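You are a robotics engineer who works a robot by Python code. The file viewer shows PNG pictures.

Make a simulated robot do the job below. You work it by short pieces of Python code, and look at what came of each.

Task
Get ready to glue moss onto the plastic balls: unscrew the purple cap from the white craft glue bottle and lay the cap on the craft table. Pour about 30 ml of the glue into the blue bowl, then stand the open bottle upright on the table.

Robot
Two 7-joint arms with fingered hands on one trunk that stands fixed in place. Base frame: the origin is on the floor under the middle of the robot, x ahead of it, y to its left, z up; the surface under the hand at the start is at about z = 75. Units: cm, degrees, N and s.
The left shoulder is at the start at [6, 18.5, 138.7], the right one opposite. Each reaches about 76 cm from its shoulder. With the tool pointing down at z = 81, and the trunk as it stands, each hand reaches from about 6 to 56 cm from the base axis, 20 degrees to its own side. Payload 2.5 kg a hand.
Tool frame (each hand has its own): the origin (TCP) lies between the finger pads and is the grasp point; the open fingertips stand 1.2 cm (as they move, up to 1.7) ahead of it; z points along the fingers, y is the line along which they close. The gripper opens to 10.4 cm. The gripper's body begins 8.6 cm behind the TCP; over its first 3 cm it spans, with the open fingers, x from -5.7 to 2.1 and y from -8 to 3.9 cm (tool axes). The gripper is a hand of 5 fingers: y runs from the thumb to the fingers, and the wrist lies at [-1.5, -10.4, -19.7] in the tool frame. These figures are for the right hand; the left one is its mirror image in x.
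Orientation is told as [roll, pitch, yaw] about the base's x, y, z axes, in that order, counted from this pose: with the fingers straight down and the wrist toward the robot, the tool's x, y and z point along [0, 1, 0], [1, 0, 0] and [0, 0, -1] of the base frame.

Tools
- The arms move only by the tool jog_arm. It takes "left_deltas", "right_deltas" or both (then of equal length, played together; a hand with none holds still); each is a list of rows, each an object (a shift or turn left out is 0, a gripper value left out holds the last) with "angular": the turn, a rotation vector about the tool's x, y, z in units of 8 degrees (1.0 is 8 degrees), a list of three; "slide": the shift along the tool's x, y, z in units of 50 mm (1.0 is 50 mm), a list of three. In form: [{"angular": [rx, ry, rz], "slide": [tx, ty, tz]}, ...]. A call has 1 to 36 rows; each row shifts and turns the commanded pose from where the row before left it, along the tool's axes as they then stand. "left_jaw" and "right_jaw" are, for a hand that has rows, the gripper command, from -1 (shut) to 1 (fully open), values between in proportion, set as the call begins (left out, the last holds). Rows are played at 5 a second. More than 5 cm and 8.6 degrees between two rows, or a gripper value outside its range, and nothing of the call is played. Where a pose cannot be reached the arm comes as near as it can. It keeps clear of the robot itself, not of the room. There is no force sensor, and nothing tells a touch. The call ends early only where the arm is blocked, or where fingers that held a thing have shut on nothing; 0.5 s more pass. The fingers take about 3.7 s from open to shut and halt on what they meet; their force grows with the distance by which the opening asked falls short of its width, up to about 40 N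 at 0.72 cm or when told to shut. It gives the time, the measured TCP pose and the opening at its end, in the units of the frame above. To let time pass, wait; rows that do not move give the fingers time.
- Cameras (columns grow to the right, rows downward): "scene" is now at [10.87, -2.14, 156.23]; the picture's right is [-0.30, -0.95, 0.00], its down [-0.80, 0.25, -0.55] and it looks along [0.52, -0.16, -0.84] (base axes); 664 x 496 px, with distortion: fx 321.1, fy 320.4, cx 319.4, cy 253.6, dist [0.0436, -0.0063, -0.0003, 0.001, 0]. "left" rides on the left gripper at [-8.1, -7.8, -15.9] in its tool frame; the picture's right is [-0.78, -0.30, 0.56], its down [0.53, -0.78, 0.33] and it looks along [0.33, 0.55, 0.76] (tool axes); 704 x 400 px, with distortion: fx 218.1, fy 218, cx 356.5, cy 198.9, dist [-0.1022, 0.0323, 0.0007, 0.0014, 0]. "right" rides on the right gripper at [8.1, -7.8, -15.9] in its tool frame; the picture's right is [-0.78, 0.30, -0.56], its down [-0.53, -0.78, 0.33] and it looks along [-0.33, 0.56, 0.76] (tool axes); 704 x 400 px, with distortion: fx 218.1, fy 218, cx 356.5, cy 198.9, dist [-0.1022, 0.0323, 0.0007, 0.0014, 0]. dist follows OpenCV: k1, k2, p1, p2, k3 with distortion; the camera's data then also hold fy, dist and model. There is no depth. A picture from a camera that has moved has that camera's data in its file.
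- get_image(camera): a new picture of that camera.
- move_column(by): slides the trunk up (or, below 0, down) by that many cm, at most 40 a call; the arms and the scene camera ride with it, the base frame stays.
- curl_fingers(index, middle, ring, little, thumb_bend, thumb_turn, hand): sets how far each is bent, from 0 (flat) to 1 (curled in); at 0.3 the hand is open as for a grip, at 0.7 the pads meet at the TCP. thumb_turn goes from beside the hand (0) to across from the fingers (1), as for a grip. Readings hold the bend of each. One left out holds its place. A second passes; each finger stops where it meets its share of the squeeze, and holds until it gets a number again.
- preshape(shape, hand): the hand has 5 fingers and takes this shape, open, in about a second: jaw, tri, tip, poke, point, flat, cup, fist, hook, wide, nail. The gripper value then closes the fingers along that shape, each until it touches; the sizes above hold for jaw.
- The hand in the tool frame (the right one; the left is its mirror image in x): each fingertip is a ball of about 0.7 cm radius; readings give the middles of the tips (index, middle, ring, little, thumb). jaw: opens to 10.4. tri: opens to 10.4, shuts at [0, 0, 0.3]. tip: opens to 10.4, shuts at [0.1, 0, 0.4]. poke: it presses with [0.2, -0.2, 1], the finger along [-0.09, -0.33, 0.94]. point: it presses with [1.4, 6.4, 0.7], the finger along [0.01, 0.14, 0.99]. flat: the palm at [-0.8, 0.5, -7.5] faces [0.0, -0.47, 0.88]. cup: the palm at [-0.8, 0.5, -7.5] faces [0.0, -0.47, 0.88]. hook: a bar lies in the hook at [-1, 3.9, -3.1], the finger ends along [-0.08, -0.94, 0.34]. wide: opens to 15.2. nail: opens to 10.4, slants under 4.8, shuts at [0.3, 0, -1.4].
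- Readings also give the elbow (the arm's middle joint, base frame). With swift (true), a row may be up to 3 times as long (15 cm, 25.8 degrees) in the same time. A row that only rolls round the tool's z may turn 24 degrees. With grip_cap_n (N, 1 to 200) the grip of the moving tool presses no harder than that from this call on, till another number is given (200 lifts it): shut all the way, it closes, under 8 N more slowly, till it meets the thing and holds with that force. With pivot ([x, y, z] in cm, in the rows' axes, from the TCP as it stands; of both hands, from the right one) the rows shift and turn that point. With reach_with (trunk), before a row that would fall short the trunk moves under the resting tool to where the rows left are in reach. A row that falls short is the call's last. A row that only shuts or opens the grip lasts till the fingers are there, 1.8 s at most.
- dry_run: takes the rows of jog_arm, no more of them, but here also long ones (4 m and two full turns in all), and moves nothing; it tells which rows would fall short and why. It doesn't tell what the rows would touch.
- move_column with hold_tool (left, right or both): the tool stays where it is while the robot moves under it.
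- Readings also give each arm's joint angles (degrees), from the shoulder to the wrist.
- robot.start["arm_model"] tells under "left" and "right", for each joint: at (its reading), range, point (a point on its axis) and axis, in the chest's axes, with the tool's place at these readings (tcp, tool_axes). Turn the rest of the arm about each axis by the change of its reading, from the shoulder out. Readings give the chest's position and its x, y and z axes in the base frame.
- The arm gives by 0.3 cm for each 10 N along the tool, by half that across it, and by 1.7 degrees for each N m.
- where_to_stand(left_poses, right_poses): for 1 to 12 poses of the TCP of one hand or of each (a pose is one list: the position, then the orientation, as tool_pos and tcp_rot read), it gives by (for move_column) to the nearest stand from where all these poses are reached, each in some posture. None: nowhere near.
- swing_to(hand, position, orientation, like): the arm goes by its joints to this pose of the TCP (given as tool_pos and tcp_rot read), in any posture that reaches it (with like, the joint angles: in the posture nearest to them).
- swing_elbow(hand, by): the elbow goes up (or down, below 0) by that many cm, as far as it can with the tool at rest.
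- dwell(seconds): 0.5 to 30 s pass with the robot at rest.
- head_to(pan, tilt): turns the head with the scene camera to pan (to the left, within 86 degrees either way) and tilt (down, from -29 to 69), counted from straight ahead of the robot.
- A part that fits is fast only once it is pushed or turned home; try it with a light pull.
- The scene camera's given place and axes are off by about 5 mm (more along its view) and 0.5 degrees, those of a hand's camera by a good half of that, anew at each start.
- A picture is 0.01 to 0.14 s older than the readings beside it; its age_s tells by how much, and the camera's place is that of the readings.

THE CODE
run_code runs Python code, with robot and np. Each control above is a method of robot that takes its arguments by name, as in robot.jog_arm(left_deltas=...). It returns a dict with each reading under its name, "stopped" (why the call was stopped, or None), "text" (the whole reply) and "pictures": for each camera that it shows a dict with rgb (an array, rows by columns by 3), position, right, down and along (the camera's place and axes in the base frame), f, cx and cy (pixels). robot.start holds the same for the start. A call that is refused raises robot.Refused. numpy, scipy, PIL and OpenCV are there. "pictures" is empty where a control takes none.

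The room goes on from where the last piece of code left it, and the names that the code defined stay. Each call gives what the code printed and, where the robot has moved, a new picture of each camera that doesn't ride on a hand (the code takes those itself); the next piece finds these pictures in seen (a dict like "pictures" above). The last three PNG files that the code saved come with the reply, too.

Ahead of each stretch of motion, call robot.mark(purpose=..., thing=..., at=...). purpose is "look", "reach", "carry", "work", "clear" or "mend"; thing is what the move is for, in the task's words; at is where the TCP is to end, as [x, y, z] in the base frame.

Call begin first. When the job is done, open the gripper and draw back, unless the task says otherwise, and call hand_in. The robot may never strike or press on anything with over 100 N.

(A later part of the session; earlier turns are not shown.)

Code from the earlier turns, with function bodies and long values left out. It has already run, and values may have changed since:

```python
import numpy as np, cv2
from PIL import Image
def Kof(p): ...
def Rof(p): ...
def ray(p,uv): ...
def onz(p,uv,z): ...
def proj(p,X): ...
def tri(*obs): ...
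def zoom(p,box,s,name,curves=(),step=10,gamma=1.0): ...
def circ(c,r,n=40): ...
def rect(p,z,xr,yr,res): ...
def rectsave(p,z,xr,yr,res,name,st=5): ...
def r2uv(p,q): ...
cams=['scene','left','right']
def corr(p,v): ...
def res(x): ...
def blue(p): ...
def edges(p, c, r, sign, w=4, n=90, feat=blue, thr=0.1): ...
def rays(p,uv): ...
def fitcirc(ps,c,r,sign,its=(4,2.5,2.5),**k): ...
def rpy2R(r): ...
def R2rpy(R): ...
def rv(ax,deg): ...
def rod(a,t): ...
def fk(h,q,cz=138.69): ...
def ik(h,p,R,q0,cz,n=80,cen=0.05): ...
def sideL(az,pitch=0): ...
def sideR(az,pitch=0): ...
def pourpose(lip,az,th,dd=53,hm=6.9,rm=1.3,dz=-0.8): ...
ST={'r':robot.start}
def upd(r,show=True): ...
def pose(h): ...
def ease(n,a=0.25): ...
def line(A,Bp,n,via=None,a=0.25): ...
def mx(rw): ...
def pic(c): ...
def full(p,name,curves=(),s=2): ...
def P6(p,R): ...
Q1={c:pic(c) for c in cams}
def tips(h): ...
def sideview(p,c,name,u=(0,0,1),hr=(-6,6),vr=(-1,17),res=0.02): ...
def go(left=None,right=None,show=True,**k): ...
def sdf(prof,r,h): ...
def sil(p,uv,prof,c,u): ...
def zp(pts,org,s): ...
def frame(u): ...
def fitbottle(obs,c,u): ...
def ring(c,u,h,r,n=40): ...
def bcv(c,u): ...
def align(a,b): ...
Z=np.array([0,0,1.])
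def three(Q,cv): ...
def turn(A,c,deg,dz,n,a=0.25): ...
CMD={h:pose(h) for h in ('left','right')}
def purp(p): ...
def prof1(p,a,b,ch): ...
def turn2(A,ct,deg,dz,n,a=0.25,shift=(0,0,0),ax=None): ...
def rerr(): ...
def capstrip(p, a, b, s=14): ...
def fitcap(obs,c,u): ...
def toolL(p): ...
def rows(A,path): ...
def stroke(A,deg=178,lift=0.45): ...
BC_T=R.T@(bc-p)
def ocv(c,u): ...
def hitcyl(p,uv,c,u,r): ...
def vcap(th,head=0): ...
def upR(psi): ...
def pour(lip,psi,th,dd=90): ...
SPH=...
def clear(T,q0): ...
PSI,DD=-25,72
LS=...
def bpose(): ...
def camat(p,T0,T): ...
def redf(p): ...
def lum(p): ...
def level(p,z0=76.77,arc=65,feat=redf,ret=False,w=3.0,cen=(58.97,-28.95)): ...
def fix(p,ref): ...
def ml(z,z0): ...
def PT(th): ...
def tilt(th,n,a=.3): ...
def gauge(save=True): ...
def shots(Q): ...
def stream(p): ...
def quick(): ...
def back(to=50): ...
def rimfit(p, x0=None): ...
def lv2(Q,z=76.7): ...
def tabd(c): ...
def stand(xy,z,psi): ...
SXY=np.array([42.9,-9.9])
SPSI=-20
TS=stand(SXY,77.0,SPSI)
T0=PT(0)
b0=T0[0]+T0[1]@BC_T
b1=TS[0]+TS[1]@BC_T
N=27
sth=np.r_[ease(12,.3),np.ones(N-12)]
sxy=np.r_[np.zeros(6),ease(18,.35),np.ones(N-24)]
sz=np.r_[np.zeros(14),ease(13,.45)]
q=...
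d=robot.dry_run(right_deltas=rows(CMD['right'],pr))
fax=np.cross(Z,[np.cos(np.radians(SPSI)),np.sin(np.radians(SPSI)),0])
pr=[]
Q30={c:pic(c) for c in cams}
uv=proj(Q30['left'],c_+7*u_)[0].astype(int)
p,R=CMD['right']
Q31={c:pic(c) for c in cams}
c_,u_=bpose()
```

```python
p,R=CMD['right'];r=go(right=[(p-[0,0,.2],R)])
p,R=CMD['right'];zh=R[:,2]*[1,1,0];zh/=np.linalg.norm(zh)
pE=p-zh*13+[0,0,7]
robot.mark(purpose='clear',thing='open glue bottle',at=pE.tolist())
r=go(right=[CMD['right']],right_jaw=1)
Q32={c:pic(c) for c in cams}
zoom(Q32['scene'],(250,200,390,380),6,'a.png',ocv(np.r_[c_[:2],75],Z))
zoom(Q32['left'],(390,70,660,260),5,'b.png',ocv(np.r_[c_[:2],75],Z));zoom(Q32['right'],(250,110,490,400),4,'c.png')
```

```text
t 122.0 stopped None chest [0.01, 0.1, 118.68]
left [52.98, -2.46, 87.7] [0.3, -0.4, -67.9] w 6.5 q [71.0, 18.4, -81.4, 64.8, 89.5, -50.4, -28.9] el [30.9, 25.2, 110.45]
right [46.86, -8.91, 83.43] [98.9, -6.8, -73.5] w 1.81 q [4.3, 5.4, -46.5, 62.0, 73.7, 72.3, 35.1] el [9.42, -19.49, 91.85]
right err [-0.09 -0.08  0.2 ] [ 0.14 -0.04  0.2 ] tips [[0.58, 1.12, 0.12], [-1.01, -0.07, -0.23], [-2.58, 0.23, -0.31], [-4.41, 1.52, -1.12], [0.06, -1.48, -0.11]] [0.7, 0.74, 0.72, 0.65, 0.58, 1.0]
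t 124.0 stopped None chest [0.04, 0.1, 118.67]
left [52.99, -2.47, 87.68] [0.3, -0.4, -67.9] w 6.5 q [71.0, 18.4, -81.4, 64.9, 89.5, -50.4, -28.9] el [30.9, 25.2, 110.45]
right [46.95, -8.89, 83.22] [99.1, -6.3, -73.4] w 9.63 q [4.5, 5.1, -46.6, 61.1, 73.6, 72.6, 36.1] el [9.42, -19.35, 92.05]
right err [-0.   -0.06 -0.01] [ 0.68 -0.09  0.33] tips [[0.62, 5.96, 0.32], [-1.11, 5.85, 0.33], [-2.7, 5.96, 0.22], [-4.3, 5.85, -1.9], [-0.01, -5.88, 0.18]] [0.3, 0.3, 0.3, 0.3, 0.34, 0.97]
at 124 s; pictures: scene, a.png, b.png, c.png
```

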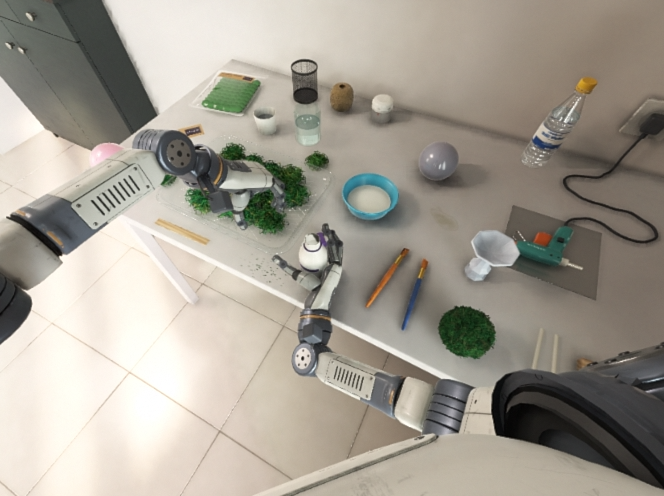

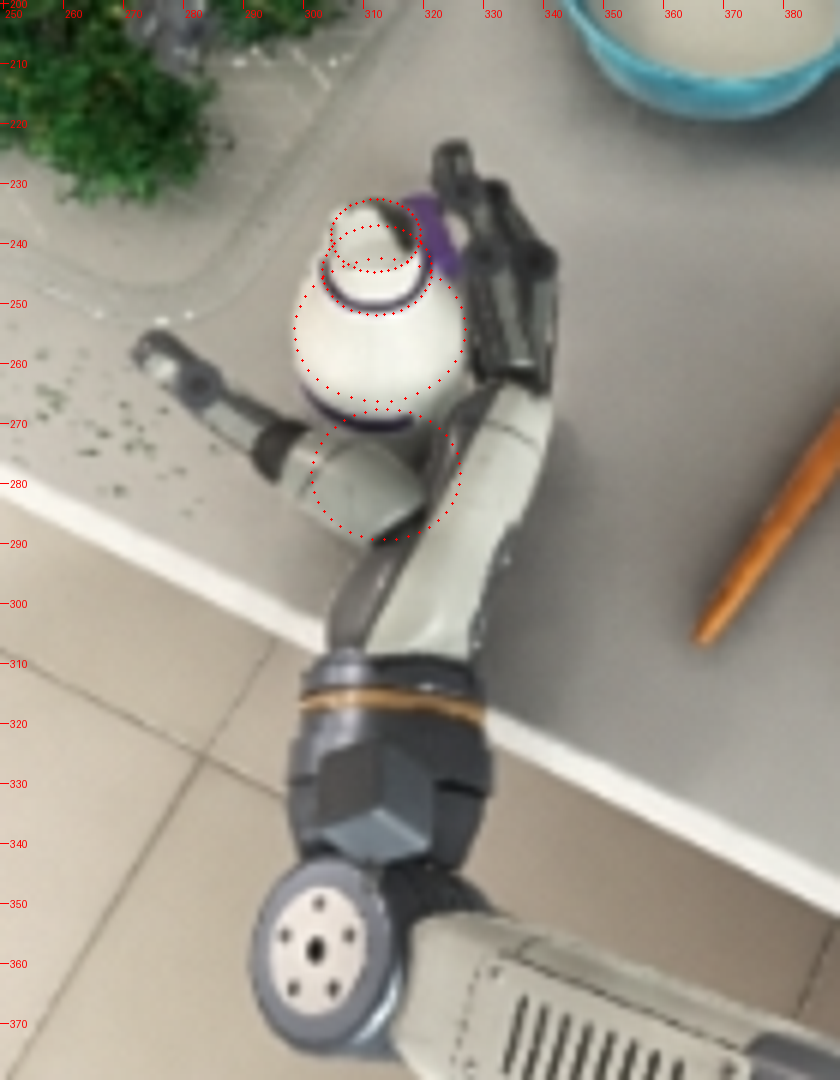

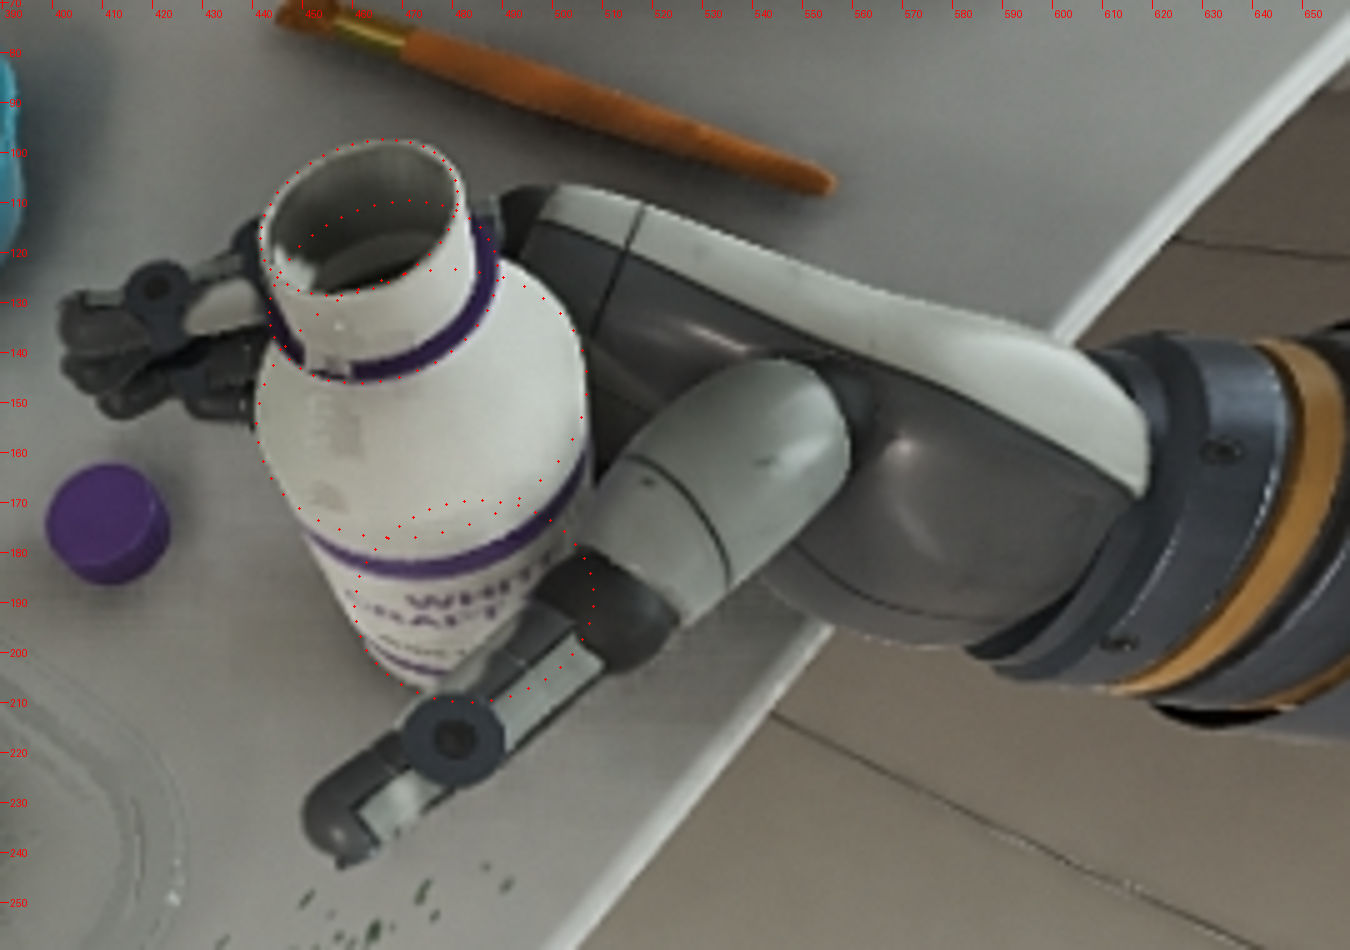

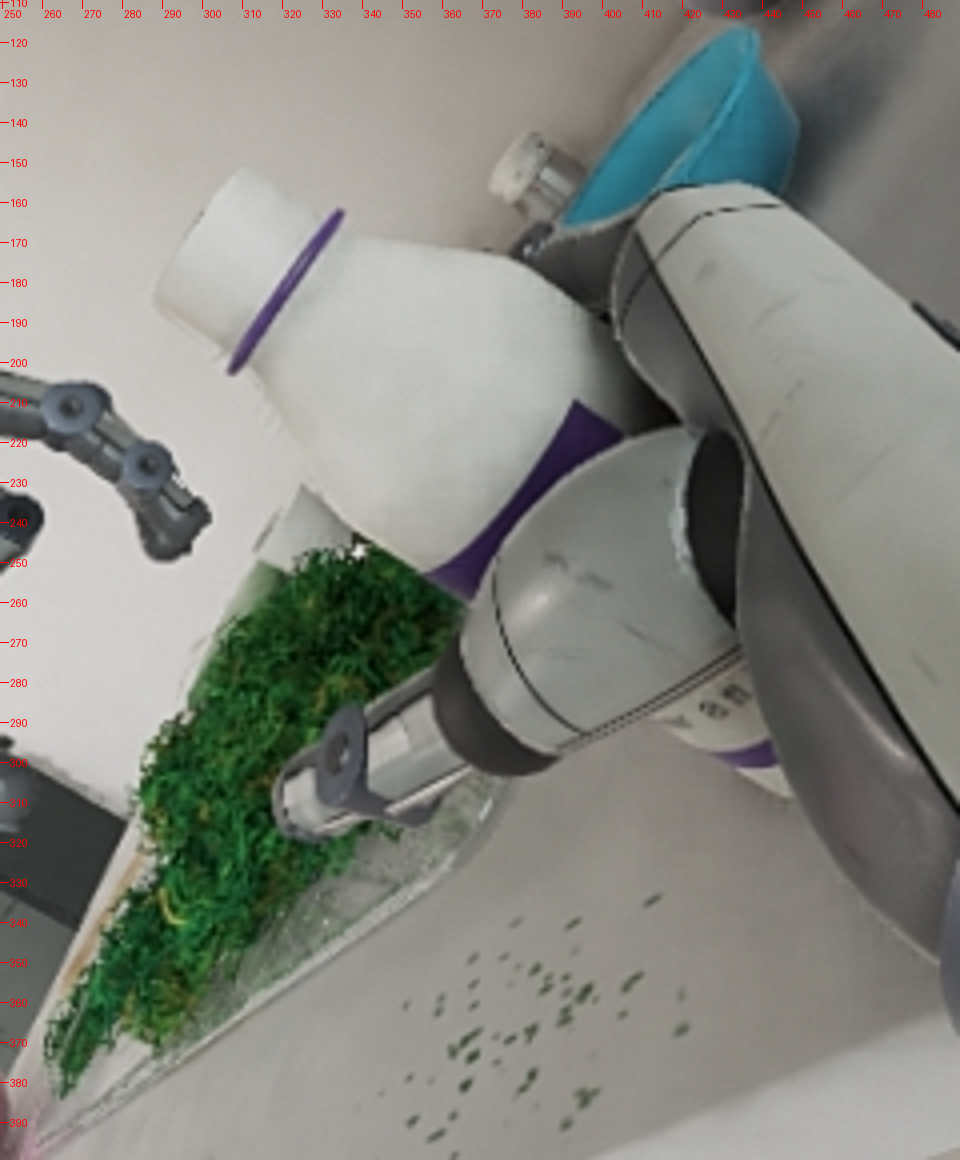

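```python
p,R=CMD['right'];pE=p-zh*14+[0,0,8];pr=[]
for s in ease(12,.4):
    pr.append(((1-s)**2*p+2*s*(1-s)*(p-zh*9+[0,0,1.5])+s*s*pE,rv(Z,14*s*s)@rv(R[:,1],-8*s*s)@R))
d=robot.dry_run(right_deltas=rows(CMD['right'],pr));print(d['text'],mx(rows(CMD['right'],pr)))
if d['text'].startswith('every'):
    robot.mark(purpose='clear',thing='open glue bottle',at=pE.tolist())
    r=go(right=pr)
Q33={c:pic(c) for c in cams}
zs=level(Q33['scene'],76.95);zl=level(rimfit(Q33['left'])[0],76.8,w=4);print('ml scene',ml(zs,76.622),'left',ml(zl,76.433))
a=np.array(zoom(Q1['scene'],(140,60,620,400),2,'a.png',step=0));b=np.array(zoom(Q33['scene'],(140,60,620,400),2,'a.png',step=0));Image.fromarray(np.vstack([a,b])).save('a.png')
full(Q33['left'],'b.png');full(Q33['right'],'c.png')
```

```text
every row is in reach
right fingertips at the last pose, as now bent (base frame): [[36.7, -18.0, 92.4], [36.9, -18.1, 90.7], [36.8, -18.4, 89.1], [35.1, -19.4, 87.5], [30.8, -8.0, 90.5]] (np.float64(2.261797566405977), np.float64(2.7847048641721446))
t 128.7 stopped None chest [0.03, 0.1, 118.65]
left [52.98, -2.46, 87.68] [0.3, -0.4, -67.9] w 6.5 q [71.0, 18.4, -81.4, 64.9, 89.5, -50.4, -28.8] el [30.9, 25.2, 110.45]
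right [33.62, -13.27, 91.22] [91.1, -6.4, -59.6] w 9.63 q [-26.0, 38.3, -45.8, 116.8, 80.2, 64.9, 18.0] el [-2.46, -34.21, 98.34]
right err [ 0.03 -0.26 -0.01] [0.59 0.03 0.13] tips [[0.62, 5.96, 0.32], [-1.11, 5.85, 0.33], [-2.7, 5.96, 0.22], [-4.3, 5.85, -1.9], [-0.01, -5.88, 0.18]] [0.3, 0.3, 0.3, 0.3, 0.34, 0.97]
ml scene 29.9 left 31.1
at 129 s; pictures: scene, a.png, b.png, c.png
```

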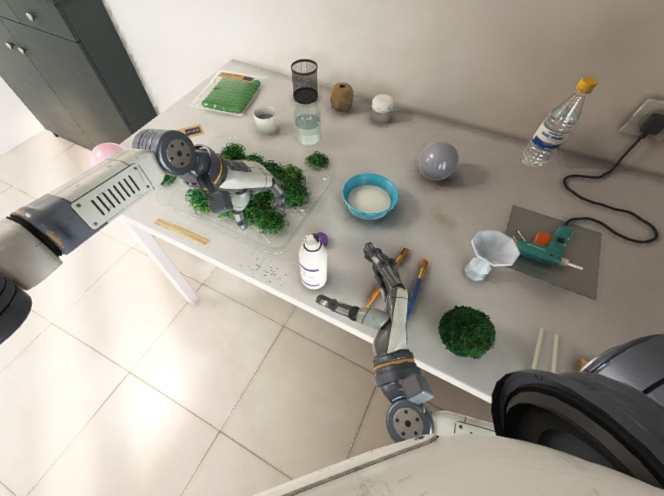

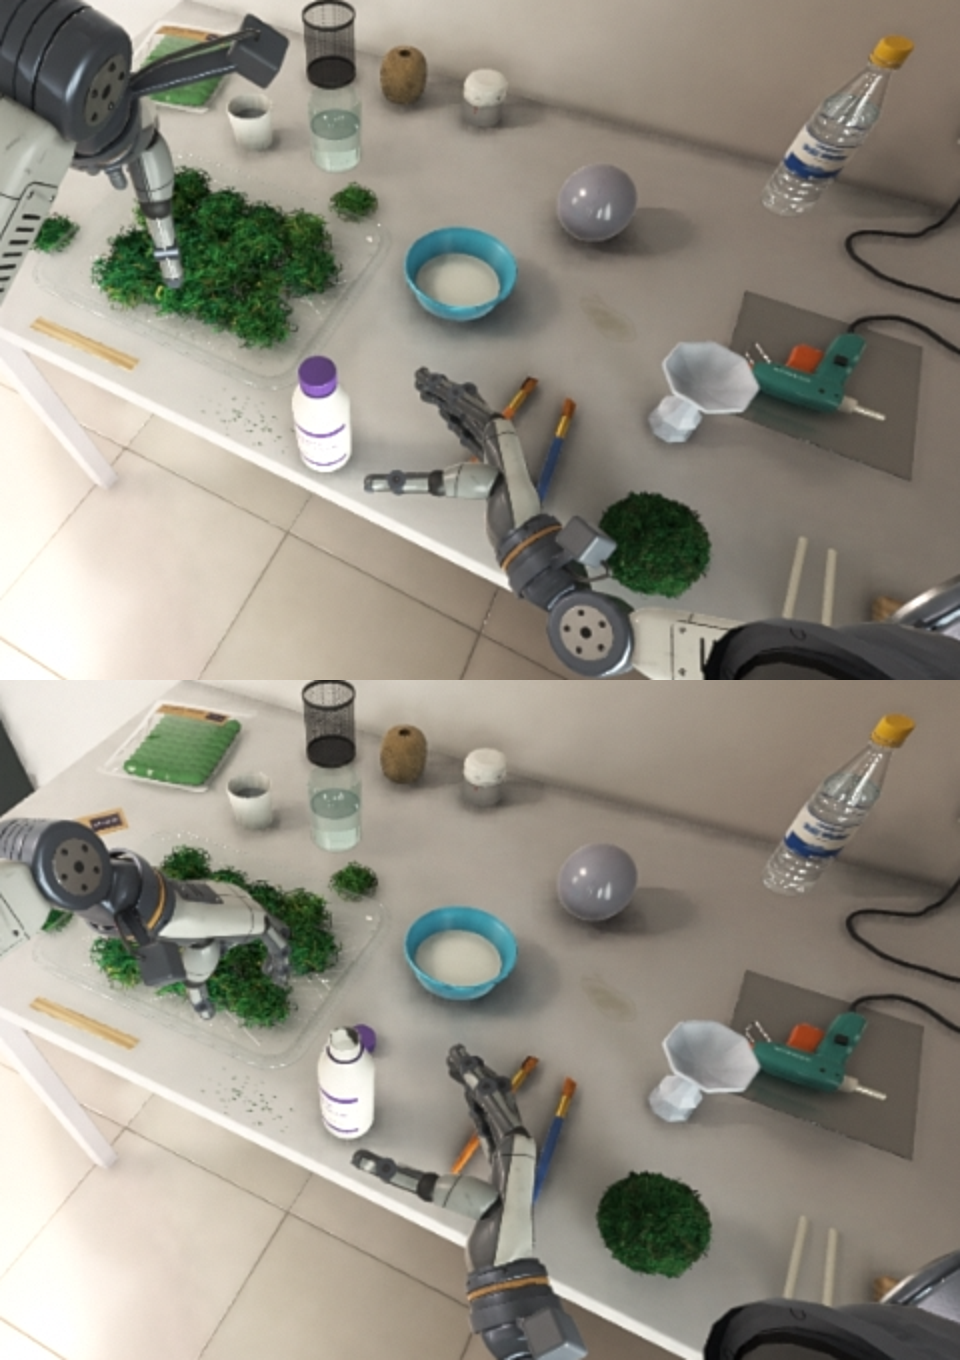

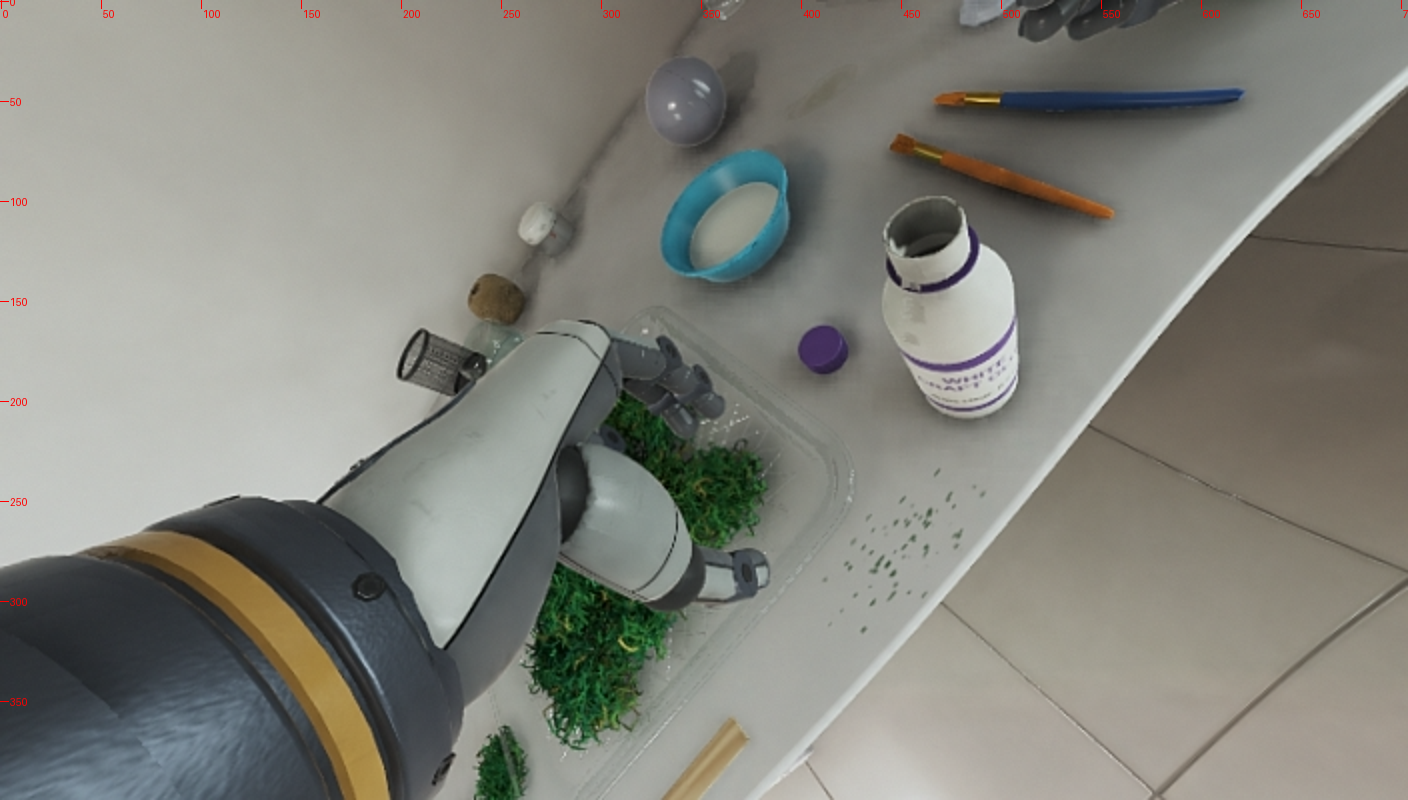

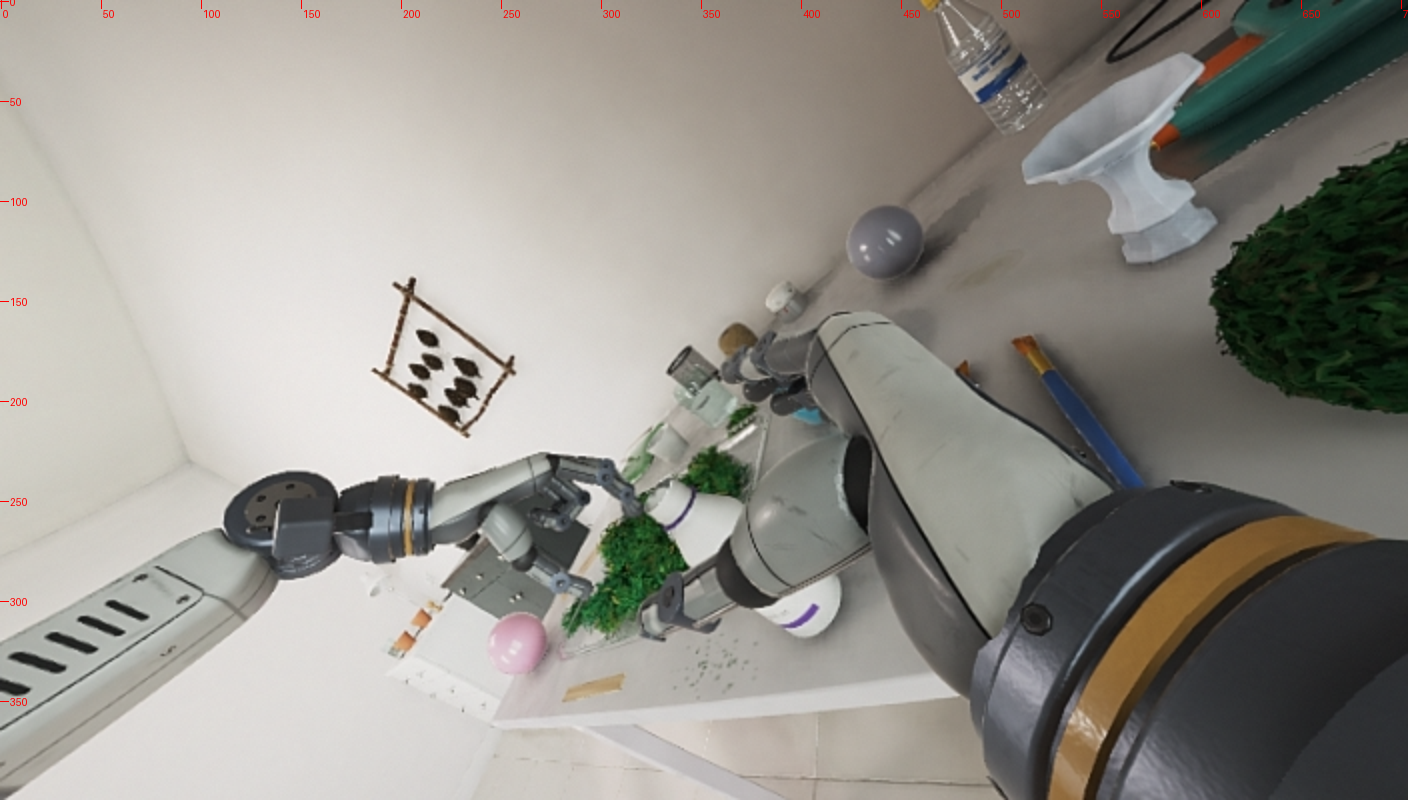

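Request:
hand_in()

```text
Handed in.
```

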